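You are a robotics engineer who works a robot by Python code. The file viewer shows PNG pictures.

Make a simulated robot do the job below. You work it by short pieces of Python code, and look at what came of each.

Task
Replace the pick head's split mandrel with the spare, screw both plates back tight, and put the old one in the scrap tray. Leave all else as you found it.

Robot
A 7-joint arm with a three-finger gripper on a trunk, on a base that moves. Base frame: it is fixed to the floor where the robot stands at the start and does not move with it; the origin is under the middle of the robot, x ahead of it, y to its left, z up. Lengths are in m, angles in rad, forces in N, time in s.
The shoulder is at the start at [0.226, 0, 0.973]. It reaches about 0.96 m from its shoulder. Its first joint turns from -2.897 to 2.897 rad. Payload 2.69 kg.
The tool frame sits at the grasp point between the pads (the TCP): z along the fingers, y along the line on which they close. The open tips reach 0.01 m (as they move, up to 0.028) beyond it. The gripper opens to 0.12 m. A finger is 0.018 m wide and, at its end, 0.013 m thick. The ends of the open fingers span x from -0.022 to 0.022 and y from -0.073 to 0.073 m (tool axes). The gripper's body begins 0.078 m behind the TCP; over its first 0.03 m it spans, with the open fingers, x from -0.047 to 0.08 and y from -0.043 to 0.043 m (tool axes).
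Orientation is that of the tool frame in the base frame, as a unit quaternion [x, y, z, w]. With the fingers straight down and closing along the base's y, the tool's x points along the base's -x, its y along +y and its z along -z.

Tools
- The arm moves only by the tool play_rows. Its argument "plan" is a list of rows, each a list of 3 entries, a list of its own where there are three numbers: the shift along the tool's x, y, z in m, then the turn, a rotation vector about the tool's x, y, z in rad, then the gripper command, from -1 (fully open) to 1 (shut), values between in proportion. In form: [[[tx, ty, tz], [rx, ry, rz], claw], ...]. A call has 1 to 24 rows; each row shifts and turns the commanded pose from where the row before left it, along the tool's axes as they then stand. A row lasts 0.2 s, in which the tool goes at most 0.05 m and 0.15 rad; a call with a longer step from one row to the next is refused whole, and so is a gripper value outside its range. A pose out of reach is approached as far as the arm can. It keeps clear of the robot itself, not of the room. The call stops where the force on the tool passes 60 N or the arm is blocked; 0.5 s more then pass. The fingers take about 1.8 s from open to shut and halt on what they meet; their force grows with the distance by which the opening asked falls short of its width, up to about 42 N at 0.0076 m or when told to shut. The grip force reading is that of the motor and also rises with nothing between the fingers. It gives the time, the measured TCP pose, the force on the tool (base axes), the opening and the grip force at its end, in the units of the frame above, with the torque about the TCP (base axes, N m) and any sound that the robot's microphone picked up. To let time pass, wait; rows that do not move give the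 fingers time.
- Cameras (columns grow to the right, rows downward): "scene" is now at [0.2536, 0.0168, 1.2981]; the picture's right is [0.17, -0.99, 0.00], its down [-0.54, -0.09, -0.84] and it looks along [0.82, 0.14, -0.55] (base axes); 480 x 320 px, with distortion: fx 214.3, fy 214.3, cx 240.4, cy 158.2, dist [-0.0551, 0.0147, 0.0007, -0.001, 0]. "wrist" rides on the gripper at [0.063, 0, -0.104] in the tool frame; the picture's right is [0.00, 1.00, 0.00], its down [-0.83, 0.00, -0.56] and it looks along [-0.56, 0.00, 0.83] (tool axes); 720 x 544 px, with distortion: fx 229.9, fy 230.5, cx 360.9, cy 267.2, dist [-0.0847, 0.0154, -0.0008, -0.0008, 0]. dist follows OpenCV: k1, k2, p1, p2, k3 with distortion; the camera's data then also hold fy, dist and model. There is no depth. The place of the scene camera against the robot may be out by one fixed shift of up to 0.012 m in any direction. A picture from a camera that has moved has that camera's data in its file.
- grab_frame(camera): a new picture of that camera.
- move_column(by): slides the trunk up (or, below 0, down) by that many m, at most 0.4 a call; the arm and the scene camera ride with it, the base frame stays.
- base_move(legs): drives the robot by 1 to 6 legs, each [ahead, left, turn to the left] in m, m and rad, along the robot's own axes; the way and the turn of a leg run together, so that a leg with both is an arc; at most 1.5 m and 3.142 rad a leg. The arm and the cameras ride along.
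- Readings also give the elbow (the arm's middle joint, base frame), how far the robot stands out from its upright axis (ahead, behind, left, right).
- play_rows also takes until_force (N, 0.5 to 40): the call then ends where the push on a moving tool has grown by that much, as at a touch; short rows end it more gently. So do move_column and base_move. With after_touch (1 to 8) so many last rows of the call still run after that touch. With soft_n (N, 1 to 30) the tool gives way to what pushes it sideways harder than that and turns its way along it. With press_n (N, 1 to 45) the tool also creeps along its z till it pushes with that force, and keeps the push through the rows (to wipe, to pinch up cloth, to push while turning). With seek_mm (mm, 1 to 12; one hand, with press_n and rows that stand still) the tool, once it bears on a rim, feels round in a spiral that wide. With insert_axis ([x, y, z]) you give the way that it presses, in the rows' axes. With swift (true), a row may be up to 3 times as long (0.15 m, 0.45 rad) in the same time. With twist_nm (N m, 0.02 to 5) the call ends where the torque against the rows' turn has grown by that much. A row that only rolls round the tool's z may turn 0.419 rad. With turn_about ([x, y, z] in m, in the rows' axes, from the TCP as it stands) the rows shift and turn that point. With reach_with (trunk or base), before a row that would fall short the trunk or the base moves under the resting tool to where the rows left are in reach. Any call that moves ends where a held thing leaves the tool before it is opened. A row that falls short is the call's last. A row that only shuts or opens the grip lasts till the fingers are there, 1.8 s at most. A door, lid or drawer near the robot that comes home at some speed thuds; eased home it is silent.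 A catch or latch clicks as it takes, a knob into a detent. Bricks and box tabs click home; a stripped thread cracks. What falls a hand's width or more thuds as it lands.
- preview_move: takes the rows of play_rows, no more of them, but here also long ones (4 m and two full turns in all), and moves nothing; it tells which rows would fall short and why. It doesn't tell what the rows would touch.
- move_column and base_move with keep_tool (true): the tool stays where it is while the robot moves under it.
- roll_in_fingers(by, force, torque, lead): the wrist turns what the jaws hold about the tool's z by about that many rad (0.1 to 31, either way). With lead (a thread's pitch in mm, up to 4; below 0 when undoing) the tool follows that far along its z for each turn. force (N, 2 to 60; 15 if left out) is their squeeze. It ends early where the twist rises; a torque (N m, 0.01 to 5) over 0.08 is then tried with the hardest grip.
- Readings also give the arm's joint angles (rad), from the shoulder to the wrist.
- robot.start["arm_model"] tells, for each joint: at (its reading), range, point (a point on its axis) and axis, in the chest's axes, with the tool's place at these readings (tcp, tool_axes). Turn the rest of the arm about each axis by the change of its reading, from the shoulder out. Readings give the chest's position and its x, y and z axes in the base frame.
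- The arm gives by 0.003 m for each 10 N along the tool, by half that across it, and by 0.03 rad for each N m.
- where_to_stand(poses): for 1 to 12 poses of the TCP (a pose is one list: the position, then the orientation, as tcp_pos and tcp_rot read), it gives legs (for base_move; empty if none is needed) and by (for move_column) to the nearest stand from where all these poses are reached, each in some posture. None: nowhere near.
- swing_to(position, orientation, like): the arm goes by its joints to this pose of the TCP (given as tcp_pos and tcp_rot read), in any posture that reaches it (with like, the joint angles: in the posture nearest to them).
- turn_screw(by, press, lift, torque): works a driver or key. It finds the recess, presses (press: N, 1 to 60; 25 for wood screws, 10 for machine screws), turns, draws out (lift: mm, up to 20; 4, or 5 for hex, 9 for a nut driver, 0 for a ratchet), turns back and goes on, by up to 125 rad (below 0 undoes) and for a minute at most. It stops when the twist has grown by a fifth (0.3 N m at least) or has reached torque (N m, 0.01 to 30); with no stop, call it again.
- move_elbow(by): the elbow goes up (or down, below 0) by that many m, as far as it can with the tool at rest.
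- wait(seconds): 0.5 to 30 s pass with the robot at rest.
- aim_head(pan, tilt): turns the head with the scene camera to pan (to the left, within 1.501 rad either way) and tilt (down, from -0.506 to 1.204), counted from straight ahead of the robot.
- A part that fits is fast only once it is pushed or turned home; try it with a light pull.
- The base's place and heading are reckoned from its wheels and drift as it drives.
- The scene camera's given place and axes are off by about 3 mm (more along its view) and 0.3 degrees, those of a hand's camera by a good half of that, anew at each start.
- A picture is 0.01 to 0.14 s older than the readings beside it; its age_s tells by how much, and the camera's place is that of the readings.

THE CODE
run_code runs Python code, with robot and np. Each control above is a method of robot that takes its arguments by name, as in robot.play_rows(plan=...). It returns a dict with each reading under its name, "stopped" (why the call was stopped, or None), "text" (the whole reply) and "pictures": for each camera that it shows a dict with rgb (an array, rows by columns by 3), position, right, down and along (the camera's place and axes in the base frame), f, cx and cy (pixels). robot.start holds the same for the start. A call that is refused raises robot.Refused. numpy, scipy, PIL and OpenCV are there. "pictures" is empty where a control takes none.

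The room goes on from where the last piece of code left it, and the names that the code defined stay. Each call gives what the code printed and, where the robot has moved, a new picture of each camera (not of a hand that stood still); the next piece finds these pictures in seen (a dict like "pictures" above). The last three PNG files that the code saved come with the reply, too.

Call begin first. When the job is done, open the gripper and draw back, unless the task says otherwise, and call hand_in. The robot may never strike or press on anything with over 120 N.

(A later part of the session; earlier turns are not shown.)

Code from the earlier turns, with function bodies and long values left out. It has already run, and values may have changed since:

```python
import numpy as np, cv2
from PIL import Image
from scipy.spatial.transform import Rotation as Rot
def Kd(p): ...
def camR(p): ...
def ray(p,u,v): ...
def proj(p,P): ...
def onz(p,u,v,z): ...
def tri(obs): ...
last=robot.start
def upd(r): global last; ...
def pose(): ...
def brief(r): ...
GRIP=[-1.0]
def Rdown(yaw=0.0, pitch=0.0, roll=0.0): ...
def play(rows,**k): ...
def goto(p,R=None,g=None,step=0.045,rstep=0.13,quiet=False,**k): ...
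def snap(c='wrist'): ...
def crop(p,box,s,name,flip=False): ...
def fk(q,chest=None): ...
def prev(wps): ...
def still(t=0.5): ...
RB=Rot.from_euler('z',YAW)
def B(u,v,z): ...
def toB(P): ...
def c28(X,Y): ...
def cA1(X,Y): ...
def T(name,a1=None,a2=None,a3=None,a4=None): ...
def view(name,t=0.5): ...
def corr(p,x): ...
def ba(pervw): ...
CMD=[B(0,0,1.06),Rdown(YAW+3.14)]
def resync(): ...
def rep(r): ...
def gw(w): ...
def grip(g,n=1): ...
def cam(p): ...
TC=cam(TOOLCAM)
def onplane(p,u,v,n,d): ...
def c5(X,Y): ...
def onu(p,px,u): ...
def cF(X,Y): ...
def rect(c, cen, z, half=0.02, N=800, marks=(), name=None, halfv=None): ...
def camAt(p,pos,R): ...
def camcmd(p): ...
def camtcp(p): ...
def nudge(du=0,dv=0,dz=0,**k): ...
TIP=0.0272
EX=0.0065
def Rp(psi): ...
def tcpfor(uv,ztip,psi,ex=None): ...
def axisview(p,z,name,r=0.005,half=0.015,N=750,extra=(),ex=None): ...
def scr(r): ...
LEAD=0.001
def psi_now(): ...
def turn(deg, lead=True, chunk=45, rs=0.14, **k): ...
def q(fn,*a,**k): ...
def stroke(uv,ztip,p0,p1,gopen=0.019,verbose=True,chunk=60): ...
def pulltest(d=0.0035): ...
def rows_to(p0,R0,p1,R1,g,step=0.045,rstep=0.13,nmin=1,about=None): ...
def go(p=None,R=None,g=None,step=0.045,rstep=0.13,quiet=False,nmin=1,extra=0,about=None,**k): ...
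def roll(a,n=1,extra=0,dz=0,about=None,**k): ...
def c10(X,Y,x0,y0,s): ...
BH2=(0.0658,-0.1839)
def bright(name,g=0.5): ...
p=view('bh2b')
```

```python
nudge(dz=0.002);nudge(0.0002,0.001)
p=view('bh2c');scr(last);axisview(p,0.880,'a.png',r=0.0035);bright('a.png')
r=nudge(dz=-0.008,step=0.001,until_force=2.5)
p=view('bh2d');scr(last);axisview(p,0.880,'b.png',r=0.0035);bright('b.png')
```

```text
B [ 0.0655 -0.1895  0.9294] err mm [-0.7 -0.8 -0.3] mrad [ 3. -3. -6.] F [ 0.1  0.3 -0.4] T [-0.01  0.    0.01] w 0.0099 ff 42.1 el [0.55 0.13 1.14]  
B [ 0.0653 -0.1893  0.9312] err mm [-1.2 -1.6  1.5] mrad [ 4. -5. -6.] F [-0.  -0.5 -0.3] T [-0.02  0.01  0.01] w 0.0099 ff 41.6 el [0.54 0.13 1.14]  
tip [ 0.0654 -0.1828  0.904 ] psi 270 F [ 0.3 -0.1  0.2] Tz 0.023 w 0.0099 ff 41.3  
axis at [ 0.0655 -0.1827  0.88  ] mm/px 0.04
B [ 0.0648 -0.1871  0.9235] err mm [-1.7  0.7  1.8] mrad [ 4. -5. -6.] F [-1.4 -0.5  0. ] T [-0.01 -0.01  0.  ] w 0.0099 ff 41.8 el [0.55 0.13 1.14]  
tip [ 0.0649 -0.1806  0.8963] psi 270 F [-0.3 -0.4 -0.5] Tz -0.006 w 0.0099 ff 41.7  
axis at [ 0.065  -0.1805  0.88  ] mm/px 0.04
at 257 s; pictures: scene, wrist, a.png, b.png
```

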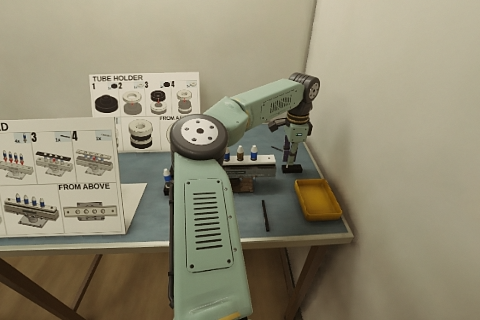

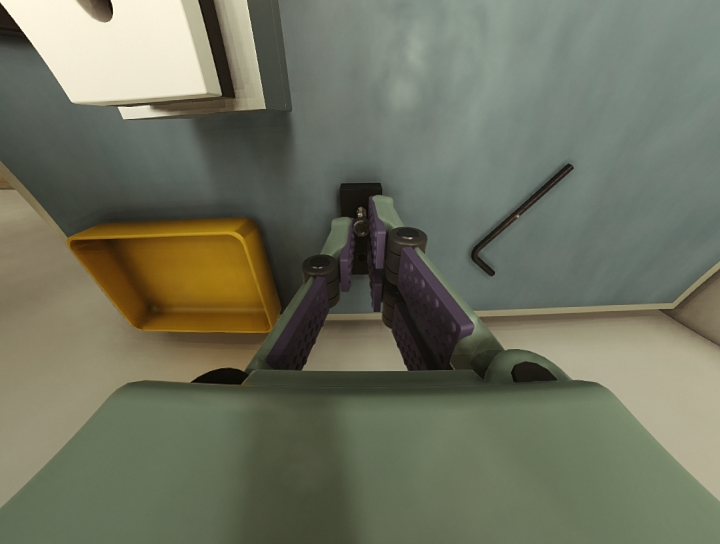

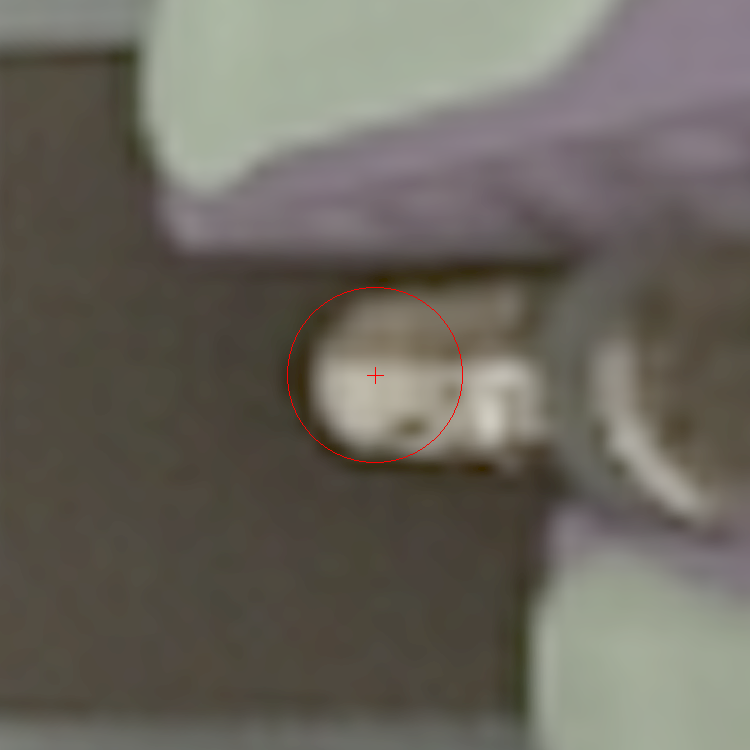

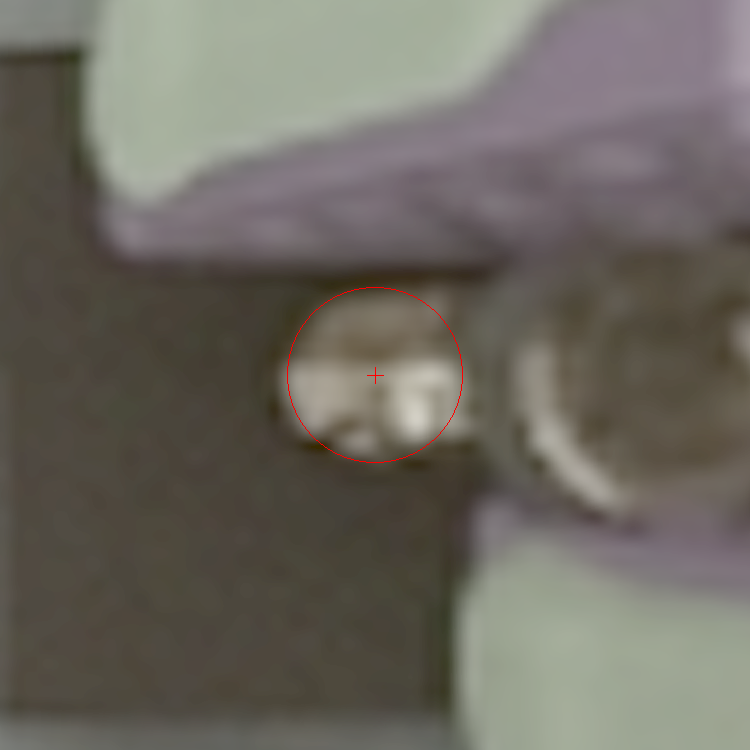

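```python
r=nudge(dz=-0.014,step=0.0015,until_force=2.5)
p=view('bh2e');scr(last);crop(p,(320,165,405,250),10,'b.png')
```

```text
B [ 0.0676 -0.1875  0.9128] err mm [1.1 0.2 0. ] mrad [ 4. -5. -6.] F [ 0.1 -0.1  0.1] T [-0.03  0.01  0.  ] w 0.0099 ff 41.6 el [0.55 0.13 1.14] stopped in row 9: the force on the tool changed by as much as was asked; the commanded pose now lies on the row's line, as far along as the tool got 
tip [ 0.0677 -0.181   0.8856] psi 270 F [-0.4  0.5  0.5] Tz 0.035 w 0.0099 ff 41.9
at 259 s; pictures: scene, wrist, b.png
```

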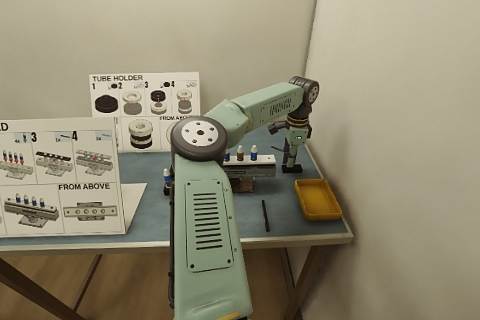

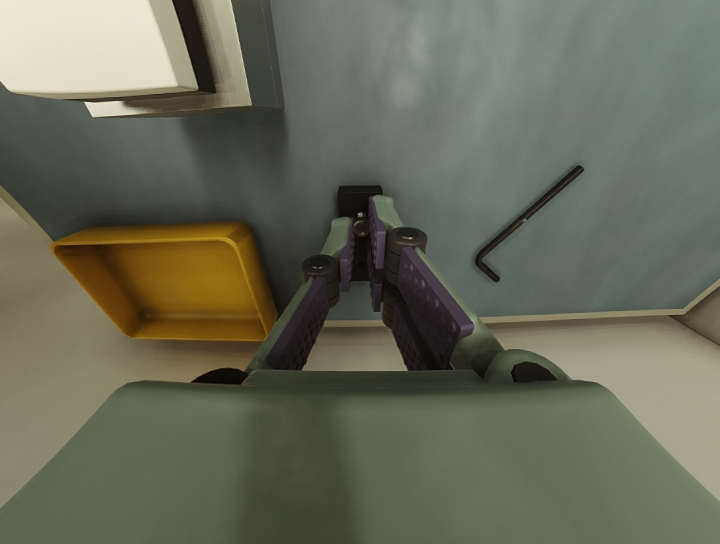

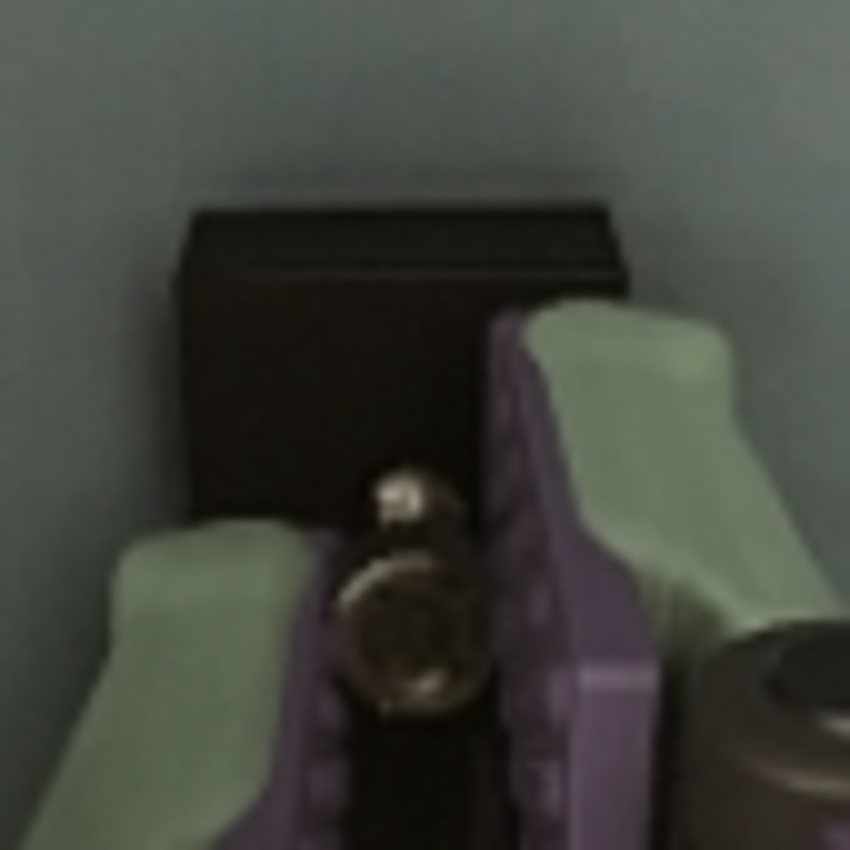

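```python
PARK_R=(CMD[0].copy(),CMD[1],np.array(last['tcp_pos']))
grip(gw(0.02),2);p=view('bh2f');axisview(p,0.897,'a.png');bright('a.png',.7)
nudge(dz=0.03,step=0.01);p=view('bh2g');crop(p,(320,155,405,240),10,'b.png')
go(tcpfor(BH2,1.03,270),Rp(270))
SL=(0.0070,0.1112)
go(tcpfor((0.008,0.0),1.035,180),Rp(180))
go(tcpfor(SL,1.035,90),Rp(90))
go(tcpfor(SL,1.02,0),Rp(0));print(last['joint angles'])
go(tcpfor(SL,0.972,0),Rp(0),step=0.02)
p=view('sL1');scr(last);axisview(p,0.9663,'c.png')
```

```text
B [ 0.0676 -0.1875  0.9128] err mm [1.1 0.2 0. ] mrad [ 3. -3. -6.] F [-0.4 -0.1  0.2] T [-0.02  0.04  0.  ] w 0.0203 ff 0.1 el [0.55 0.13 1.14]  
axis at [ 0.0677 -0.181   0.897 ] mm/px 0.04
B [ 0.0665 -0.1885  0.9433] err mm [-0.  -0.8  0.5] mrad [ 4. -5. -7.] F [-0.4 -0.  -0.2] T [ 0.    0.   -0.01] w 0.0202 ff 0.1 el [0.54 0.13 1.15]  
B [ 0.065  -0.1925  1.0605] err mm [-0.7 -2.1  3.3] mrad [ 3. -3. -7.] F [-0.9 -0.1  0.6] T [-0.01  0.04 -0.01] w 0.0202 ff 0.0 el [0.54 0.09 1.19]  
B [0.0006 0.0006 1.0638] err mm [-0.9  0.6  1.6] mrad [-2. -4. -8.] F [ 0.9 -0.3 -0.2] T [0.   0.   0.04] w 0.0202 ff 0.1 el [0.44 0.25 1.18]  
B [0.008  0.1165 1.0628] err mm [ 1.  -1.2  0.6] mrad [ 3. -3. -5.] F [ 0.4 -0.5 -0.4] T [ 0.02 -0.    0.  ] w 0.0202 ff 0.0 el [0.4  0.29 1.17]  
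B [0.0119 0.1102 1.0491] err mm [-1.6 -1.   1.9] mrad [ 2. -2. -5.] F [-0.2  1.1  0.5] T [-0.02 -0.01  0.  ] w 0.0202 ff 0.0 el [0.41 0.29 1.16]  
[-1.105, 1.876, 1.285, 1.323, 1.33, 1.909, 2.637]
B [0.0131 0.1106 1.0013] err mm [-0.4 -0.6  2.1] mrad [ 2. -2. -3.] F [-0.6  0.2  0.1] T [ 0.04 -0.01  0.03] w 0.0202 ff 0.0 el [0.4  0.3  1.14]  
tip [0.0066 0.1109 0.9739] psi 360 F [ 0.3 -0.4  0. ] Tz -0.002 w 0.0202 ff 0.1  
axis at [0.0066 0.1109 0.9663] mm/px 0.04
at 274 s; pictures: scene, wrist, a.png, b.png, c.png
```

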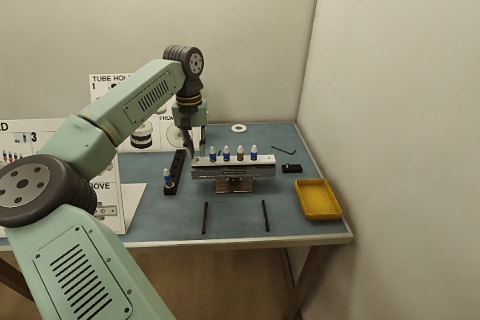

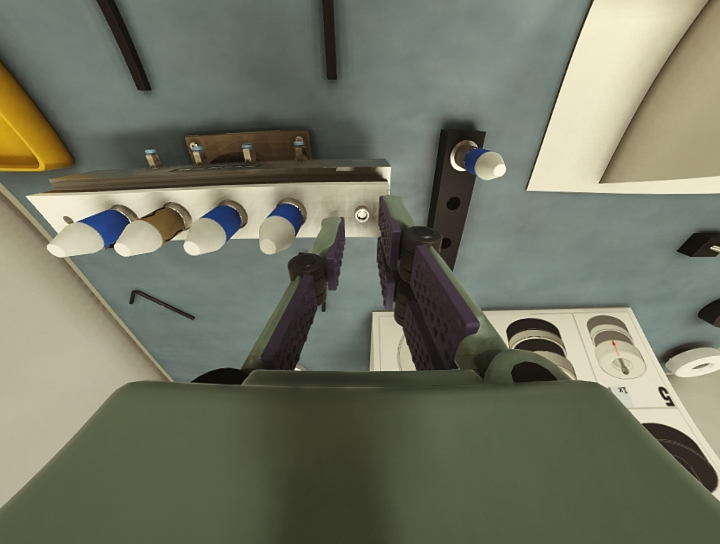

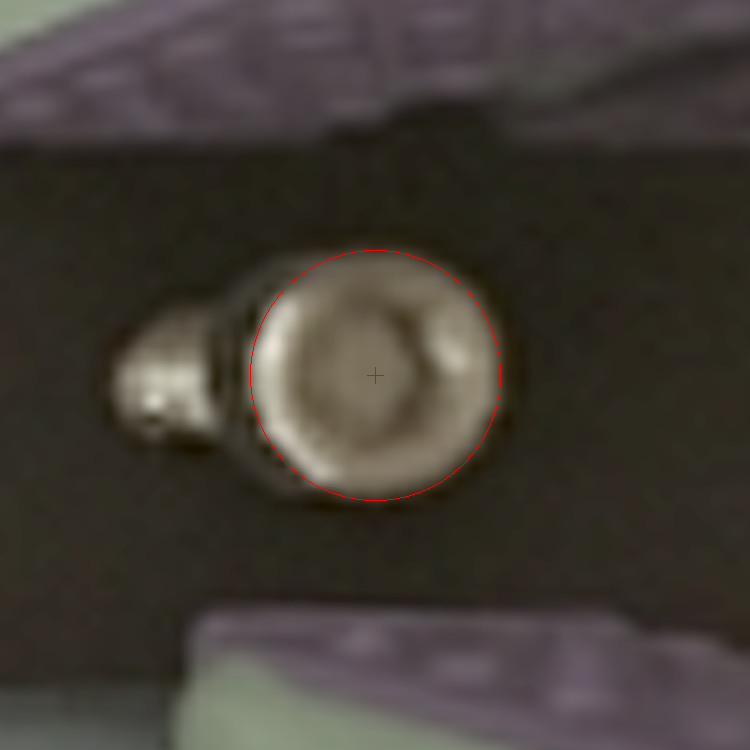

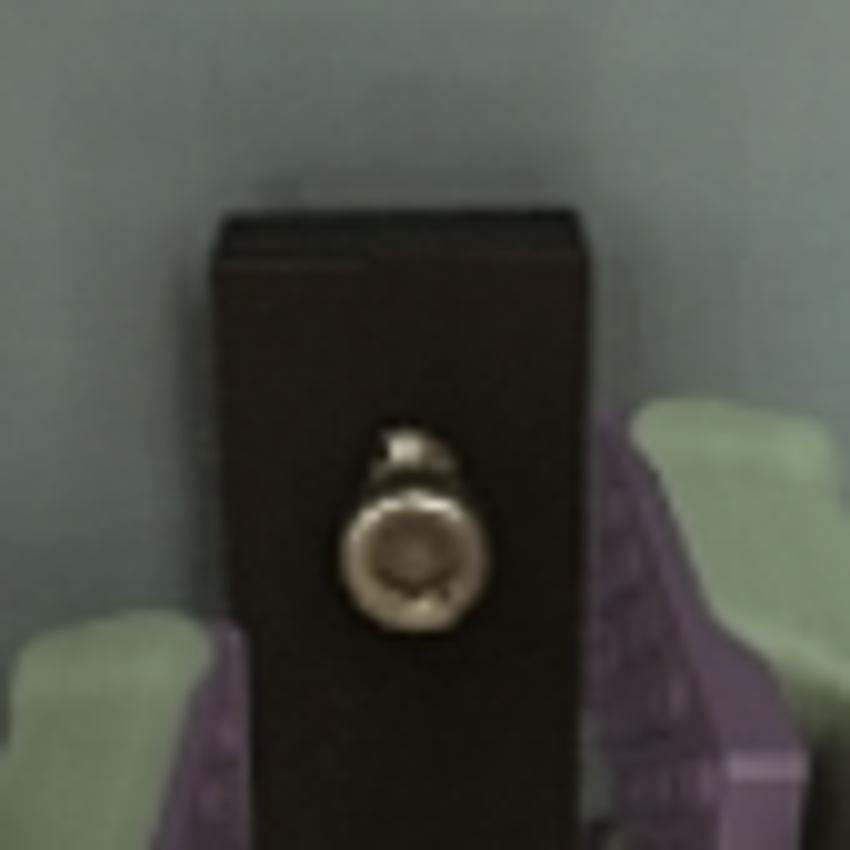

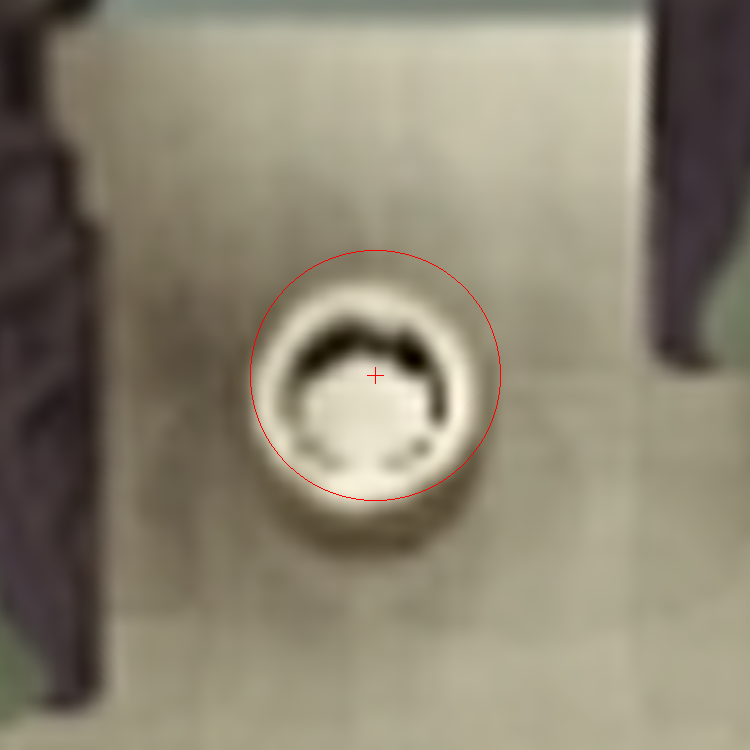

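```python
CMD[0]=CMD[0]+RB.apply([-0.0005,-0.0005,0.0017]);CMD[1]=Rot.from_euler('z',-0.004)*CMD[1]
SL=(0.0061,0.1112)
go(tcpfor(SL,0.966,0),Rp(0),step=0.005)
go(tcpfor(SL,0.957,0),Rp(0),step=0.0015,until_force=2.5);scr(last)
nudge(dz=0.0012)
p=view('sL2');scr(last);axisview(p,0.9663,'a.png')
```

```text
B [0.0134 0.1109 0.994 ] err mm [ 0.8 -0.3  0.8] mrad [ 0.  0. -3.] F [-0.2  0.4 -0.1] T [ 0.05  0.04 -0.02] w 0.0202 ff 0.1 el [0.4  0.3  1.13]  
B [0.0119 0.1111 0.9876] err mm [-0.7 -0.1 -0. ] mrad [ 0.  0. -3.] F [-0.  -0.6  0.4] T [-0.02  0.02 -0.03] w 0.0202 ff 0.1 el [0.4  0.3  1.13] stopped in row 6: the force on the tool changed by as much as was asked; the commanded pose now lies on the row's line, as far along as the tool got 
tip [0.0054 0.1111 0.9604] psi 360 F [-0.  -0.6  0.4] Tz -0.034 w 0.0202 ff 0.1 stopped in row 6: the force on the tool changed by as much as was asked; the commanded pose now lies on the row's line, as far along as the tool got 
B [0.0118 0.1106 0.9886] err mm [-0.8 -0.6 -0.2] mrad [ 2. -2. -3.] F [-0.1 -0.3  0.3] T [-0.02 -0.02  0.04] w 0.0202 ff 0.1 el [0.4  0.3  1.13]  
tip [0.0053 0.1107 0.9615] psi 360 F [0.2 0.1 0. ] Tz 0.021 w 0.0202 ff 0.0  
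axis at [0.0053 0.1106 0.9663] mm/px 0.04
at 278 s; pictures: scene, wrist, a.png
```

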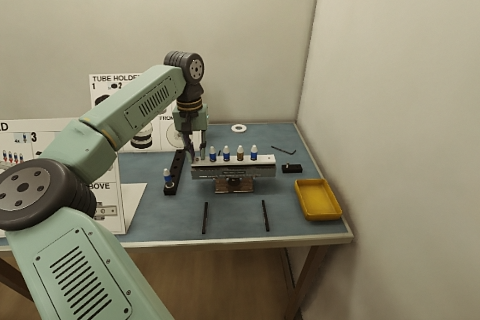

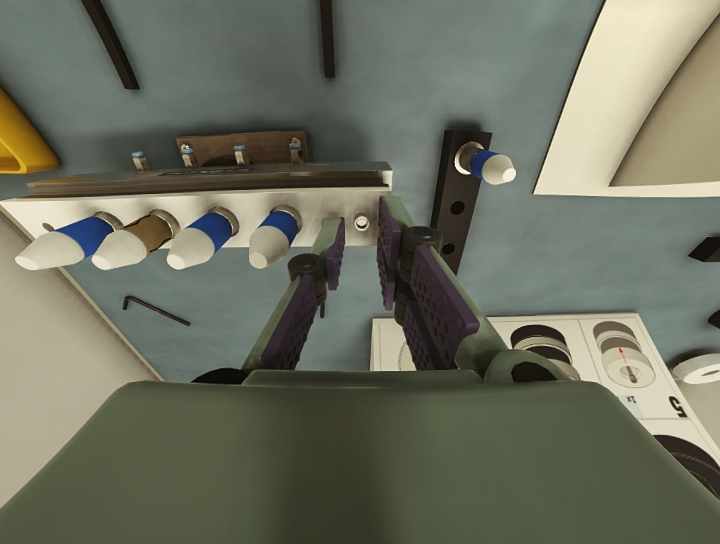

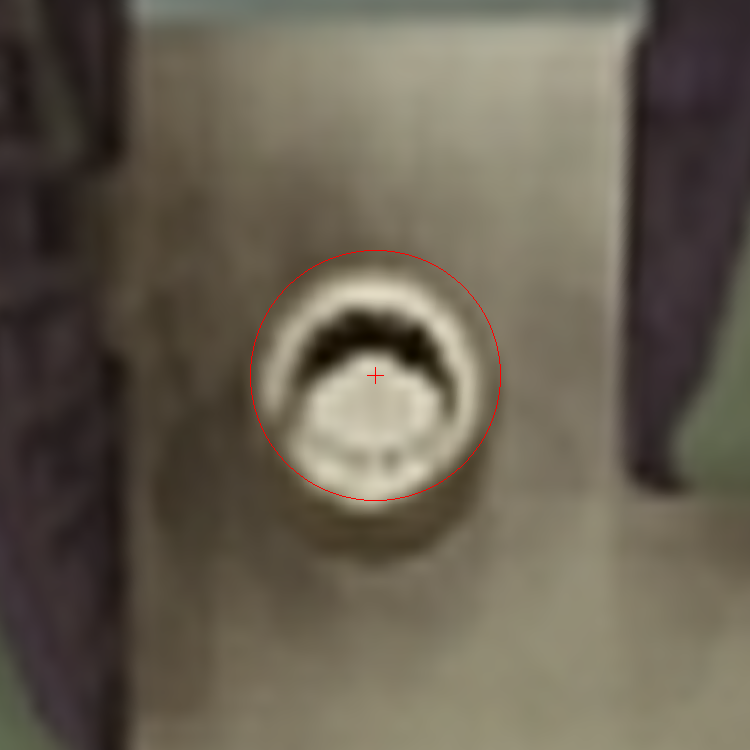

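```python
def tz(n=5):
    v=[];F=[]
    for i in range(n):
        r=still(0.5);v.append(q(scr,r));F.append(r['mean force'])
    return np.mean(v),RB.inv().apply(np.mean(F,0)).round(1)
nudge(-0.0003,0.0001)
SL=(0.0058,0.1113)
print('free',tz())
grip(gw(0.002),2);print('held',tz())
for i in range(8):
    q(roll,-0.05);print(i,tz(4),last['width'],last['finger_force'])
```

```text
B [0.0118 0.1106 0.9886] err mm [-0.5 -0.7 -0.2] mrad [ 2. -2. -3.] F [-0.5  0.6  0.2] T [-0.04 -0.01  0.  ] w 0.0202 ff 0.0 el [0.4  0.3  1.13]  
free (np.float64(-0.0010448142000165997), array([ 0. , -0.1, -0.1]))
B [0.0118 0.1108 0.9885] err mm [-0.5 -0.5 -0.3] mrad [-0. -2.  1.] F [0.1 0.1 0.1] T [-0.02 -0.07  0.01] w 0.009 ff 42.0 el [0.4  0.3  1.13]  
held (np.float64(0.044886987403466895), array([-0. ,  0.4,  0.1]))
0 (np.float64(-0.011849061238984084), array([-0.2,  0.9,  0. ])) 0.009 41.7
1 (np.float64(0.0081159152812912), array([-0.1,  0.7,  0.1])) 0.009 41.5
2 (np.float64(-0.0068981323399754015), array([-0.1,  1. ,  0.1])) 0.009 41.9
3 (np.float64(0.02267080216345626), array([0.1, 0.6, 0.1])) 0.009 41.9
4 (np.float64(-0.008672282562842503), array([-0.3,  0.9, -0. ])) 0.009 42.3
5 (np.float64(0.00409647364738573), array([-0.3,  1.1, -0. ])) 0.009 41.8
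6 (np.float64(-0.020701669331733293), array([-0.4,  0.1, -0. ])) 0.009 41.5
7 (np.float64(0.003705356834042958), array([2.7, 0.9, 0.2])) 0.009 41.5
at 305 s; pictures: scene, wrist
```

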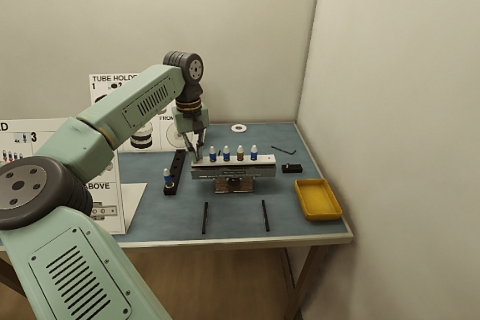

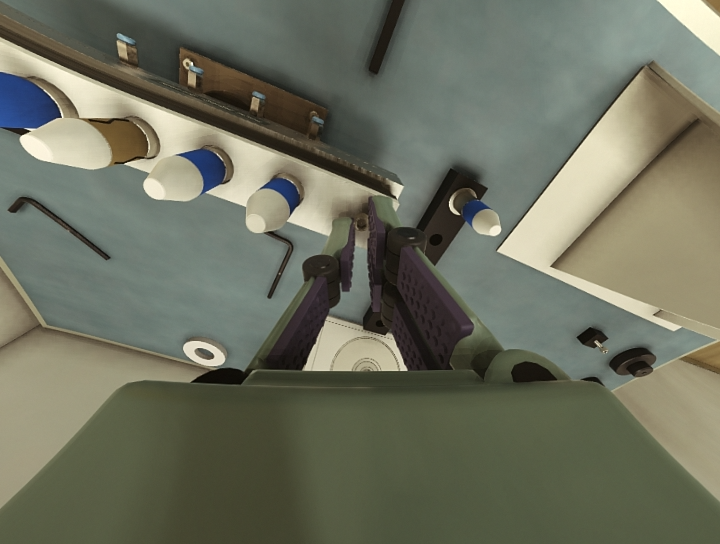

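```python
def psi_now():
    a=np.degrees(np.arctan2(*(RB.inv().apply(CMD[1].apply([-1,0,0]))[[1,0]])))
    return (a+45)%360-45
def stroke(uv,ztip,p0,p1,gopen=0.019,verbose=True,chunk=60,lead=True):
    q(grip,gw(gopen),1)
    d=p0-psi_now()
    if abs(d)>1: q(turn,d,lead=False,chunk=150)
    q(go,tcpfor(uv,ztip,p0),Rp(p0),step=0.004)
    r=q(grip,gw(0.002),2);w0=r['width']
    assert 0.0075<w0<0.012,('grip width',w0)
    outs=[];m=int(np.ceil(abs(p1-p0)/chunk))
    for i in range(m):
        r=q(turn,(p1-p0)/m,chunk=150,lead=lead)[-1];outs.append(r)
        F=np.linalg.norm(r['contact_force'])
        if r['stopped'] or F>14 or r['width']<0.007:
            scr(r);raise RuntimeError('guard')
    if verbose: print('z %.4f/%.4f'%(ztip,outs[1]['tcp_pos'][2]-TIP),'w',w0,[o['width'] for o in outs],'F',[RB.inv().apply(o['contact_force']).round(0).tolist() for o in outs],'Tz',[float(round(o['tz'],2)) for o in outs])
    return outs
turn(180-psi_now(),chunk=55);turns=0.5
for i in range(4):
    stroke(SL,max(0.9614,0.9605+turns*LEAD-0.003),0,180);turns+=0.5
p=view('sL3');scr(last);axisview(p,0.9663+turns*LEAD,'a.png');bright('a.png',.7)
```

```text
tip [0.006  0.1119 0.9617] psi 76 F [-1.8 -2.4 -0.6] Tz -0.012 w 0.009 ff 41.5  
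tip [0.007  0.1128 0.9606] psi 128 F [ 2.2 -2.3 -0.4] Tz -0.052 w 0.009 ff 42.0  
tip [0.007  0.1111 0.9621] psi 180 F [-0.  -1.6  1.8] Tz -0.019 w 0.009 ff 41.9  
z 0.9614/0.9630 w 0.009 [0.009, 0.009, 0.009] F [[-2.0, -1.0, 0.0], [1.0, -4.0, 0.0], [1.0, -2.0, 1.0]] Tz [-0.01, -0.0, -0.02]
z 0.9614/0.9613 w 0.0088 [0.0088, 0.0088, 0.0088] F [[0.0, -1.0, -0.0], [2.0, -1.0, -1.0], [-1.0, -2.0, -1.0]] Tz [0.02, -0.02, -0.0]
z 0.9614/0.9619 w 0.0099 [0.0099, 0.0099, 0.0099] F [[-1.0, -0.0, 0.0], [-1.0, -2.0, 0.0], [0.0, -1.0, 0.0]] Tz [0.0, -0.05, -0.02]
z 0.9614/0.9627 w 0.0089 [0.0089, 0.0089, 0.0089] F [[1.0, -2.0, 3.0], [-0.0, -1.0, 2.0], [3.0, -1.0, 3.0]] Tz [0.03, 0.02, -0.05]
tip [0.006  0.1115 0.9634] psi 180 F [ 3.4 -0.5  3.3] Tz -0.015 w 0.0089 ff 41.8  
axis at [0.006  0.1115 0.9688] mm/px 0.04
at 365 s; pictures: scene, wrist, a.png
```

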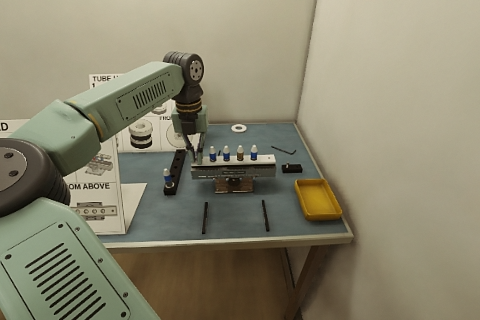

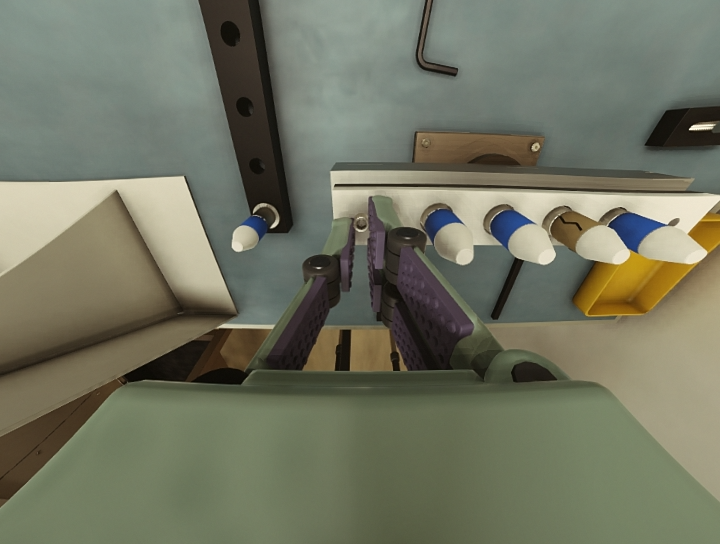

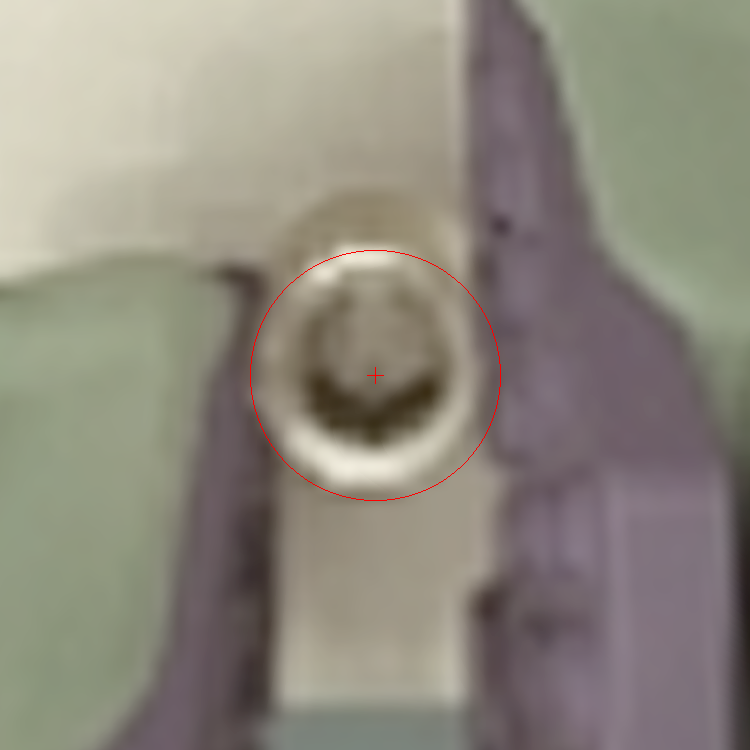

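```python
print(last['elbow'],last['joint angles'])
for i in range(8):
    stroke(SL,0.9614,0,180);turns+=0.5
    if turns>=4.5:
        print(turns)
        if pulltest()>-1.8: break
print(last['elbow'])
p=view('sL4');scr(last);axisview(p,0.9663+turns*LEAD,'a.png');bright('a.png',.7)
```

```text
[0.3757, 0.2961, 1.1808] [-1.208, 1.972, 1.504, 1.491, 1.183, 1.658, -0.52]
z 0.9614/0.9616 w 0.0101 [0.0101, 0.0101, 0.0101] F [[1.0, -3.0, 1.0], [2.0, -2.0, 0.0], [1.0, -3.0, 1.0]] Tz [0.0, 0.0, 0.02]
z 0.9614/0.9598 w 0.0102 [0.0102, 0.0102, 0.0102] F [[1.0, -3.0, -1.0], [0.0, -3.0, -0.0], [3.0, -2.0, 0.0]] Tz [-0.0, 0.03, 0.01]
z 0.9614/0.9614 w 0.0102 [0.0102, 0.0102, 0.0102] F [[1.0, -1.0, 0.0], [2.0, -2.0, -1.0], [3.0, -1.0, 1.0]] Tz [-0.04, 0.0, -0.02]
z 0.9614/0.9610 w 0.01 [0.01, 0.01, 0.01] F [[-2.0, -2.0, 0.0], [1.0, -1.0, -1.0], [4.0, -2.0, 2.0]] Tz [-0.02, 0.03, -0.03]
4.5
   pull Fz -5.0 tip z 0.9617
z 0.9614/0.9625 w 0.0098 [0.0098, 0.0098, 0.0098] F [[2.0, 0.0, 0.0], [0.0, -0.0, 1.0], [-0.0, -0.0, 0.0]] Tz [-0.01, -0.04, -0.01]
5.0
   pull Fz -9.8 tip z 0.9610
z 0.9614/0.9618 w 0.01 [0.01, 0.01, 0.01] F [[0.0, -0.0, 0.0], [3.0, -1.0, 0.0], [1.0, -1.0, -0.0]] Tz [-0.01, -0.02, 0.03]
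5.5
   pull Fz 0.1 tip z 0.9654
[0.3757, 0.2993, 1.1753]
tip [0.0064 0.1107 0.962 ] psi 180 F [ 2.3 -0.3  0.3] Tz -0.020 w 0.01 ff 41.7  
axis at [0.0064 0.1107 0.9718] mm/px 0.04
at 455 s; pictures: scene, wrist, a.png
```

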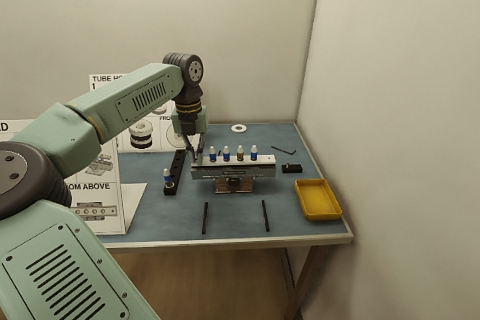

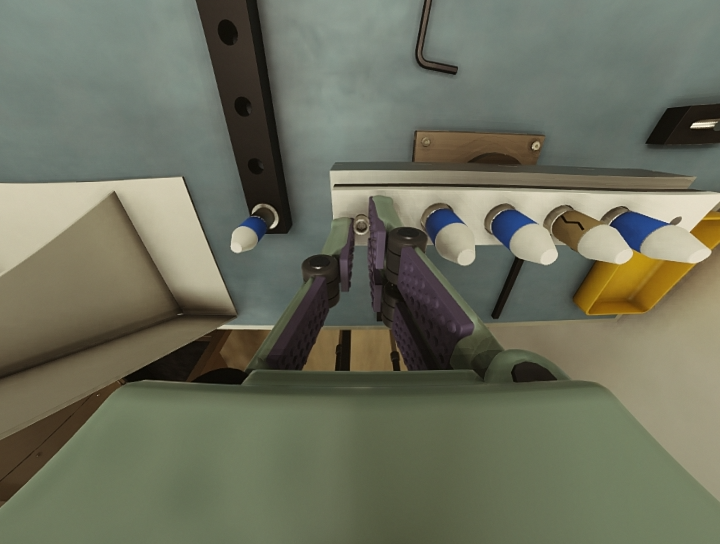

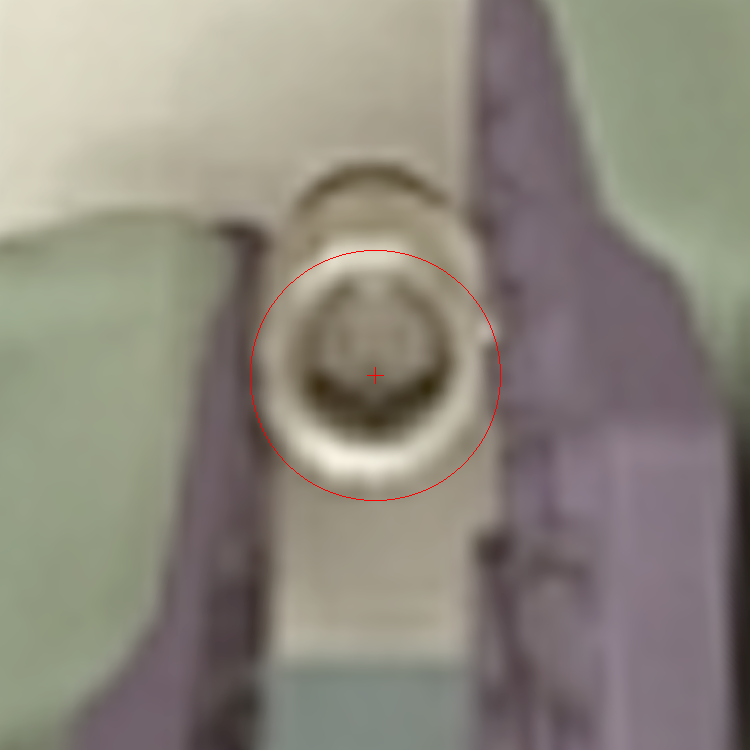

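```python
nudge(0.0004,0)
for i in range(4):
    r=nudge(dz=0.007,step=0.002,until_force=5)
    if r['stopped']: break
p=view('sL5');crop(p,(320,165,405,250),10,'a.png');print('hole',toB(onz(camtcp(p),361,204,0.9605)))
assert not r['stopped']
go(tcpfor(SL,1.045,180),Rp(180))
BH1=(0.0663,-0.2169)
go(tcpfor((0.02,-0.08),1.045,270),Rp(270))
go(tcpfor(BH1,1.0,270),Rp(270))
go(tcpfor(BH1,0.915,270),Rp(270),step=0.02)
p=view('bh1a');scr(last);axisview(p,0.880,'b.png',r=0.0035);bright('b.png');crop(p,(320,155,405,240),10,'c.png')
```

```text
B [-0.0002  0.1107  0.9892] err mm [ 0.1 -0.6 -0. ] mrad [-1. -6.  2.] F [2.5 0.1 0.6] T [-0.03 -0.04  0.03] w 0.01 ff 41.8 el [0.38 0.3  1.18]  
B [-0.0007  0.1109  0.9952] err mm [-0.4 -0.4 -1. ] mrad [-1. -6.  0.] F [0.  0.5 0.3] T [ 0.01 -0.    0.01] w 0.01 ff 41.1 el [0.38 0.3  1.18]  
B [0.0023 0.1106 1.0033] err mm [ 2.6 -0.7  0.1] mrad [-1. -6.  0.] F [0.5 0.4 0.2] T [-0.03  0.02  0.  ] w 0.01 ff 41.7 el [0.38 0.3  1.18]  
B [-0.      0.1097  1.0099] err mm [ 0.3 -1.6 -0.3] mrad [-1. -6.  0.] F [-0.5 -0.3 -0.5] T [ 0.01 -0.   -0.04] w 0.01 ff 42.0 el [0.38 0.29 1.18]  
B [0.0001 0.1105 1.0159] err mm [ 0.5 -0.8 -1.3] mrad [-1. -6.  0.] F [-0.5  0.2  0.2] T [-0.   -0.01  0.04] w 0.01 ff 41.8 el [0.38 0.29 1.19]  
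hole [0.0084 0.1107 0.9605]
B [0.0008 0.1098 1.0729] err mm [ 1.4 -1.5  0.7] mrad [-1. -6.  0.] F [ 1.1 -0.2 -0.7] T [0.   0.02 0.01] w 0.01 ff 42.3 el [0.39 0.28 1.21]  
B [ 0.0193 -0.0868  1.0733] err mm [-0.7 -0.3  1.1] mrad [-0. -3.  4.] F [-0.2 -0.5 -0.1] T [-0.01  0.    0.04] w 0.01 ff 41.9 el [0.48 0.19 1.21]  
B [ 0.0667 -0.2234  1.027 ] err mm [ 0.4 -0.  -0.2] mrad [ 1. -4.  3.] F [-0.3 -0.   0.4] T [ 0.01 -0.    0.  ] w 0.01 ff 41.8 el [0.55 0.07 1.17]  
B [ 0.0672 -0.2236  0.9413] err mm [ 0.9 -0.2 -0.9] mrad [ 1. -4.  3.] F [ 0.2  0.9 -0.1] T [ 0.02 -0.   -0.01] w 0.01 ff 41.7 el [0.56 0.1  1.14]  
tip [ 0.0675 -0.2174  0.9158] psi 270 F [ 0.   0.2 -0.2] Tz 0.012 w 0.01 ff 41.7  
axis at [ 0.0676 -0.2175  0.88  ] mm/px 0.04
at 467 s; pictures: scene, wrist, a.png, b.png, c.png
```

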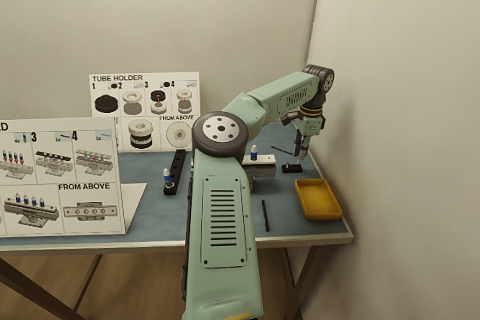

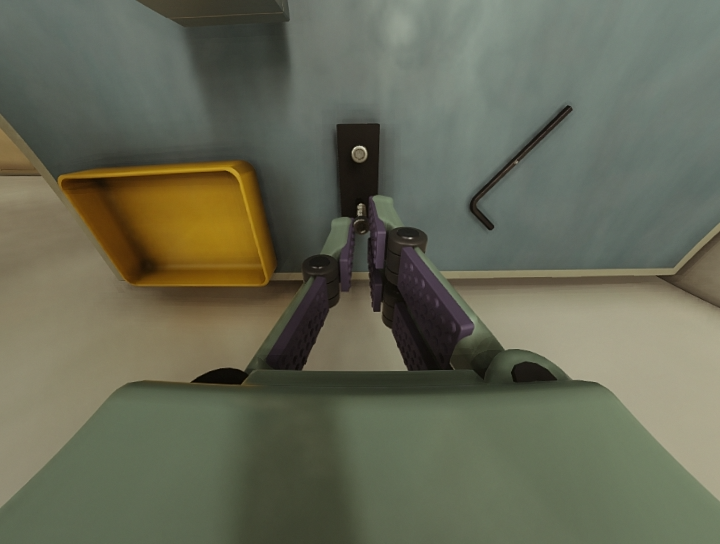

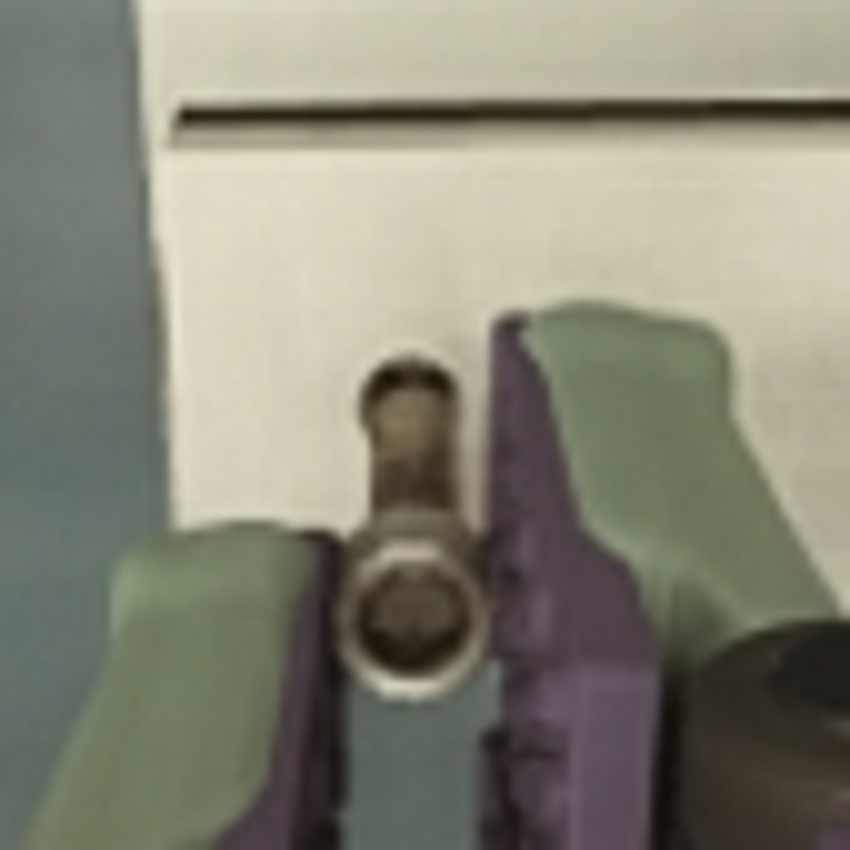

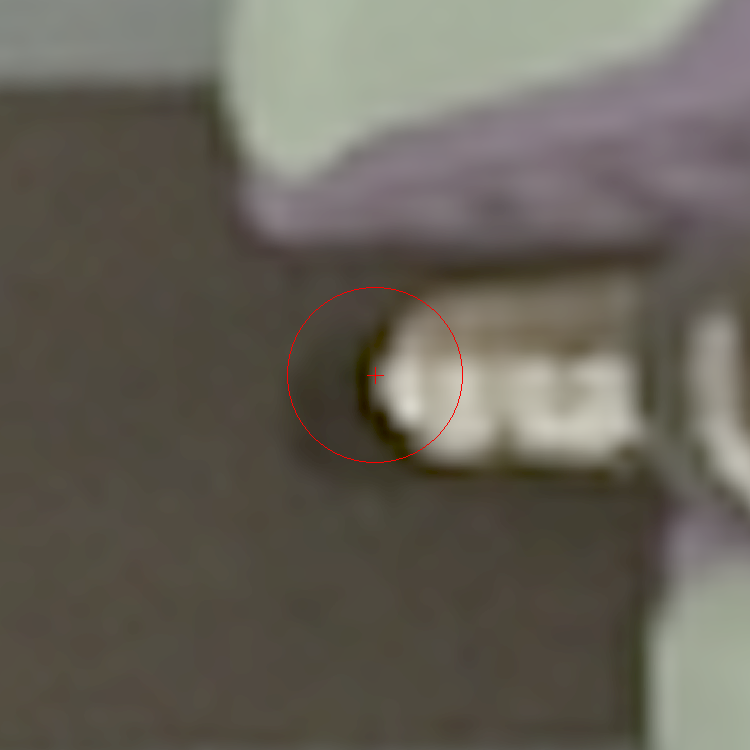

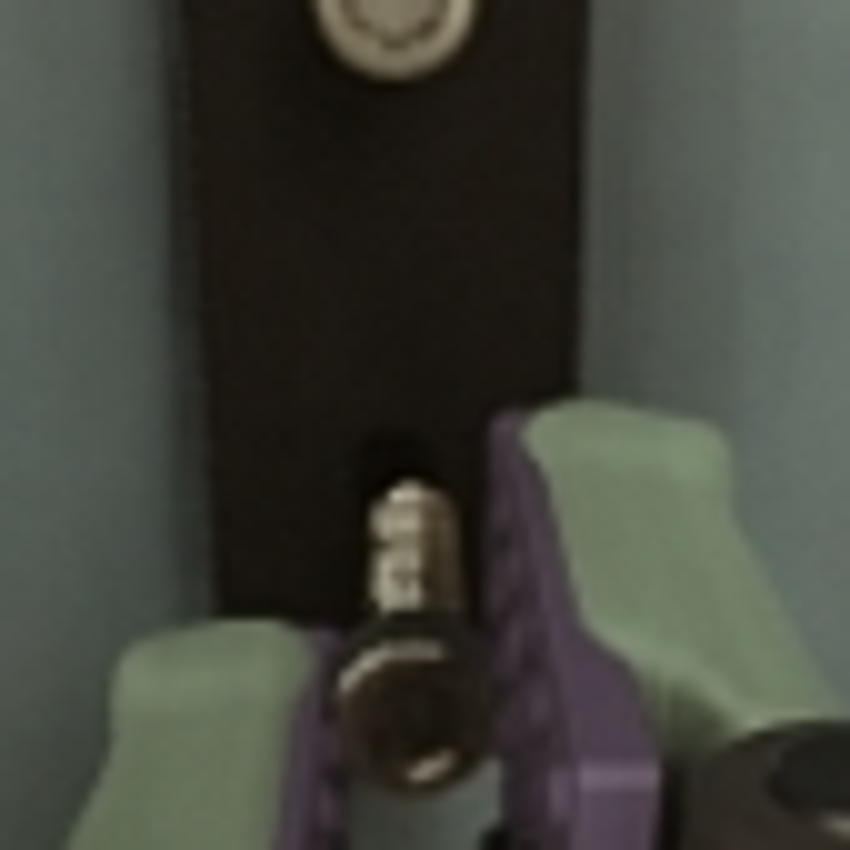

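```python
nudge(-0.0014,-0.0008,-0.0105,step=0.004,until_force=3)
p=view('bh1b');scr(last);axisview(p,0.880,'b.png',r=0.0035);bright('b.png')
```

```text
B [ 0.0664 -0.2238  0.9325] err mm [1.5 0.3 0.8] mrad [-2. -4.  3.] F [-0.1  0.1 -0.7] T [-0.01 -0.01  0.  ] w 0.01 ff 42.1 el [0.56 0.1  1.14]  
tip [ 0.0666 -0.2173  0.9055] psi 270 F [-0.1  0.  -0.1] Tz 0.005 w 0.01 ff 41.2  
axis at [ 0.0667 -0.2173  0.88  ] mm/px 0.04
at 469 s; pictures: scene, wrist, b.png
```

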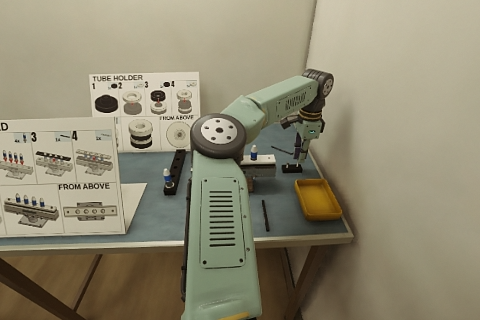

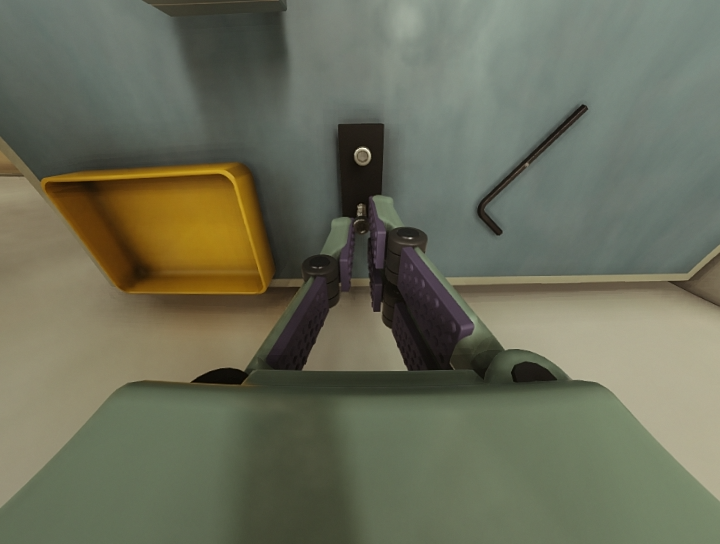

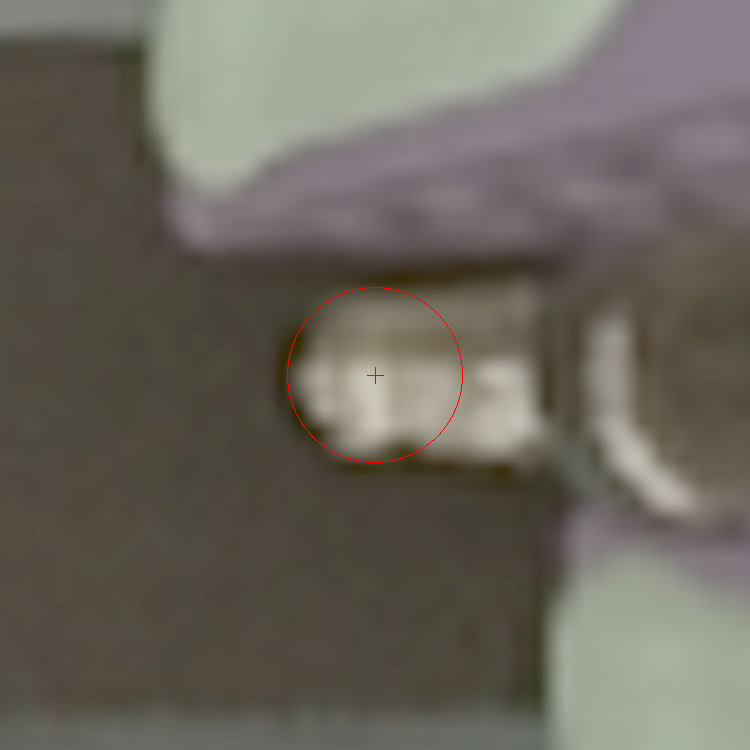

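```python
nudge(0,-0.0006)
r=nudge(dz=-0.009,step=0.001,until_force=2.5);scr(r)
if not r['stopped']:
    r=nudge(dz=-0.014,step=0.0015,until_force=2.5)
p=view('bh1c');scr(last);axisview(p,0.880,'b.png',r=0.0035);bright('b.png')
```

```text
B [ 0.0665 -0.2237  0.9327] err mm [1.5 1.  1. ] mrad [-2. -4.  3.] F [ 0.2 -0.1  0.5] T [-0.02 -0.01 -0.01] w 0.01 ff 41.7 el [0.56 0.1  1.14]  
B [ 0.0668 -0.2254  0.9229] err mm [ 1.9 -0.7  0.2] mrad [-0. -3.  3.] F [ 0.3 -1.1 -0.7] T [0.   0.01 0.01] w 0.01 ff 41.7 el [0.56 0.1  1.13]  
tip [ 0.0669 -0.219   0.8957] psi 270 F [ 0.3 -1.1 -0.7] Tz 0.012 w 0.01 ff 41.7  
B [ 0.0664 -0.2245  0.9136] err mm [1.5 0.2 0. ] mrad [-2. -4.  3.] F [ 0.5  0.9 -0.5] T [ 0.05 -0.02 -0.03] w 0.01 ff 42.1 el [0.56 0.1  1.13] stopped in row 9: the force on the tool changed by as much as was asked; the commanded pose now lies on the row's line, as far along as the tool got 
tip [ 0.0666 -0.2208  0.886 ] psi 270 F [-0.1  0.1  0.1] Tz -0.041 w 0.01 ff 42.0  
axis at [ 0.0666 -0.2208  0.88  ] mm/px 0.04
at 474 s; pictures: scene, wrist, b.png
```

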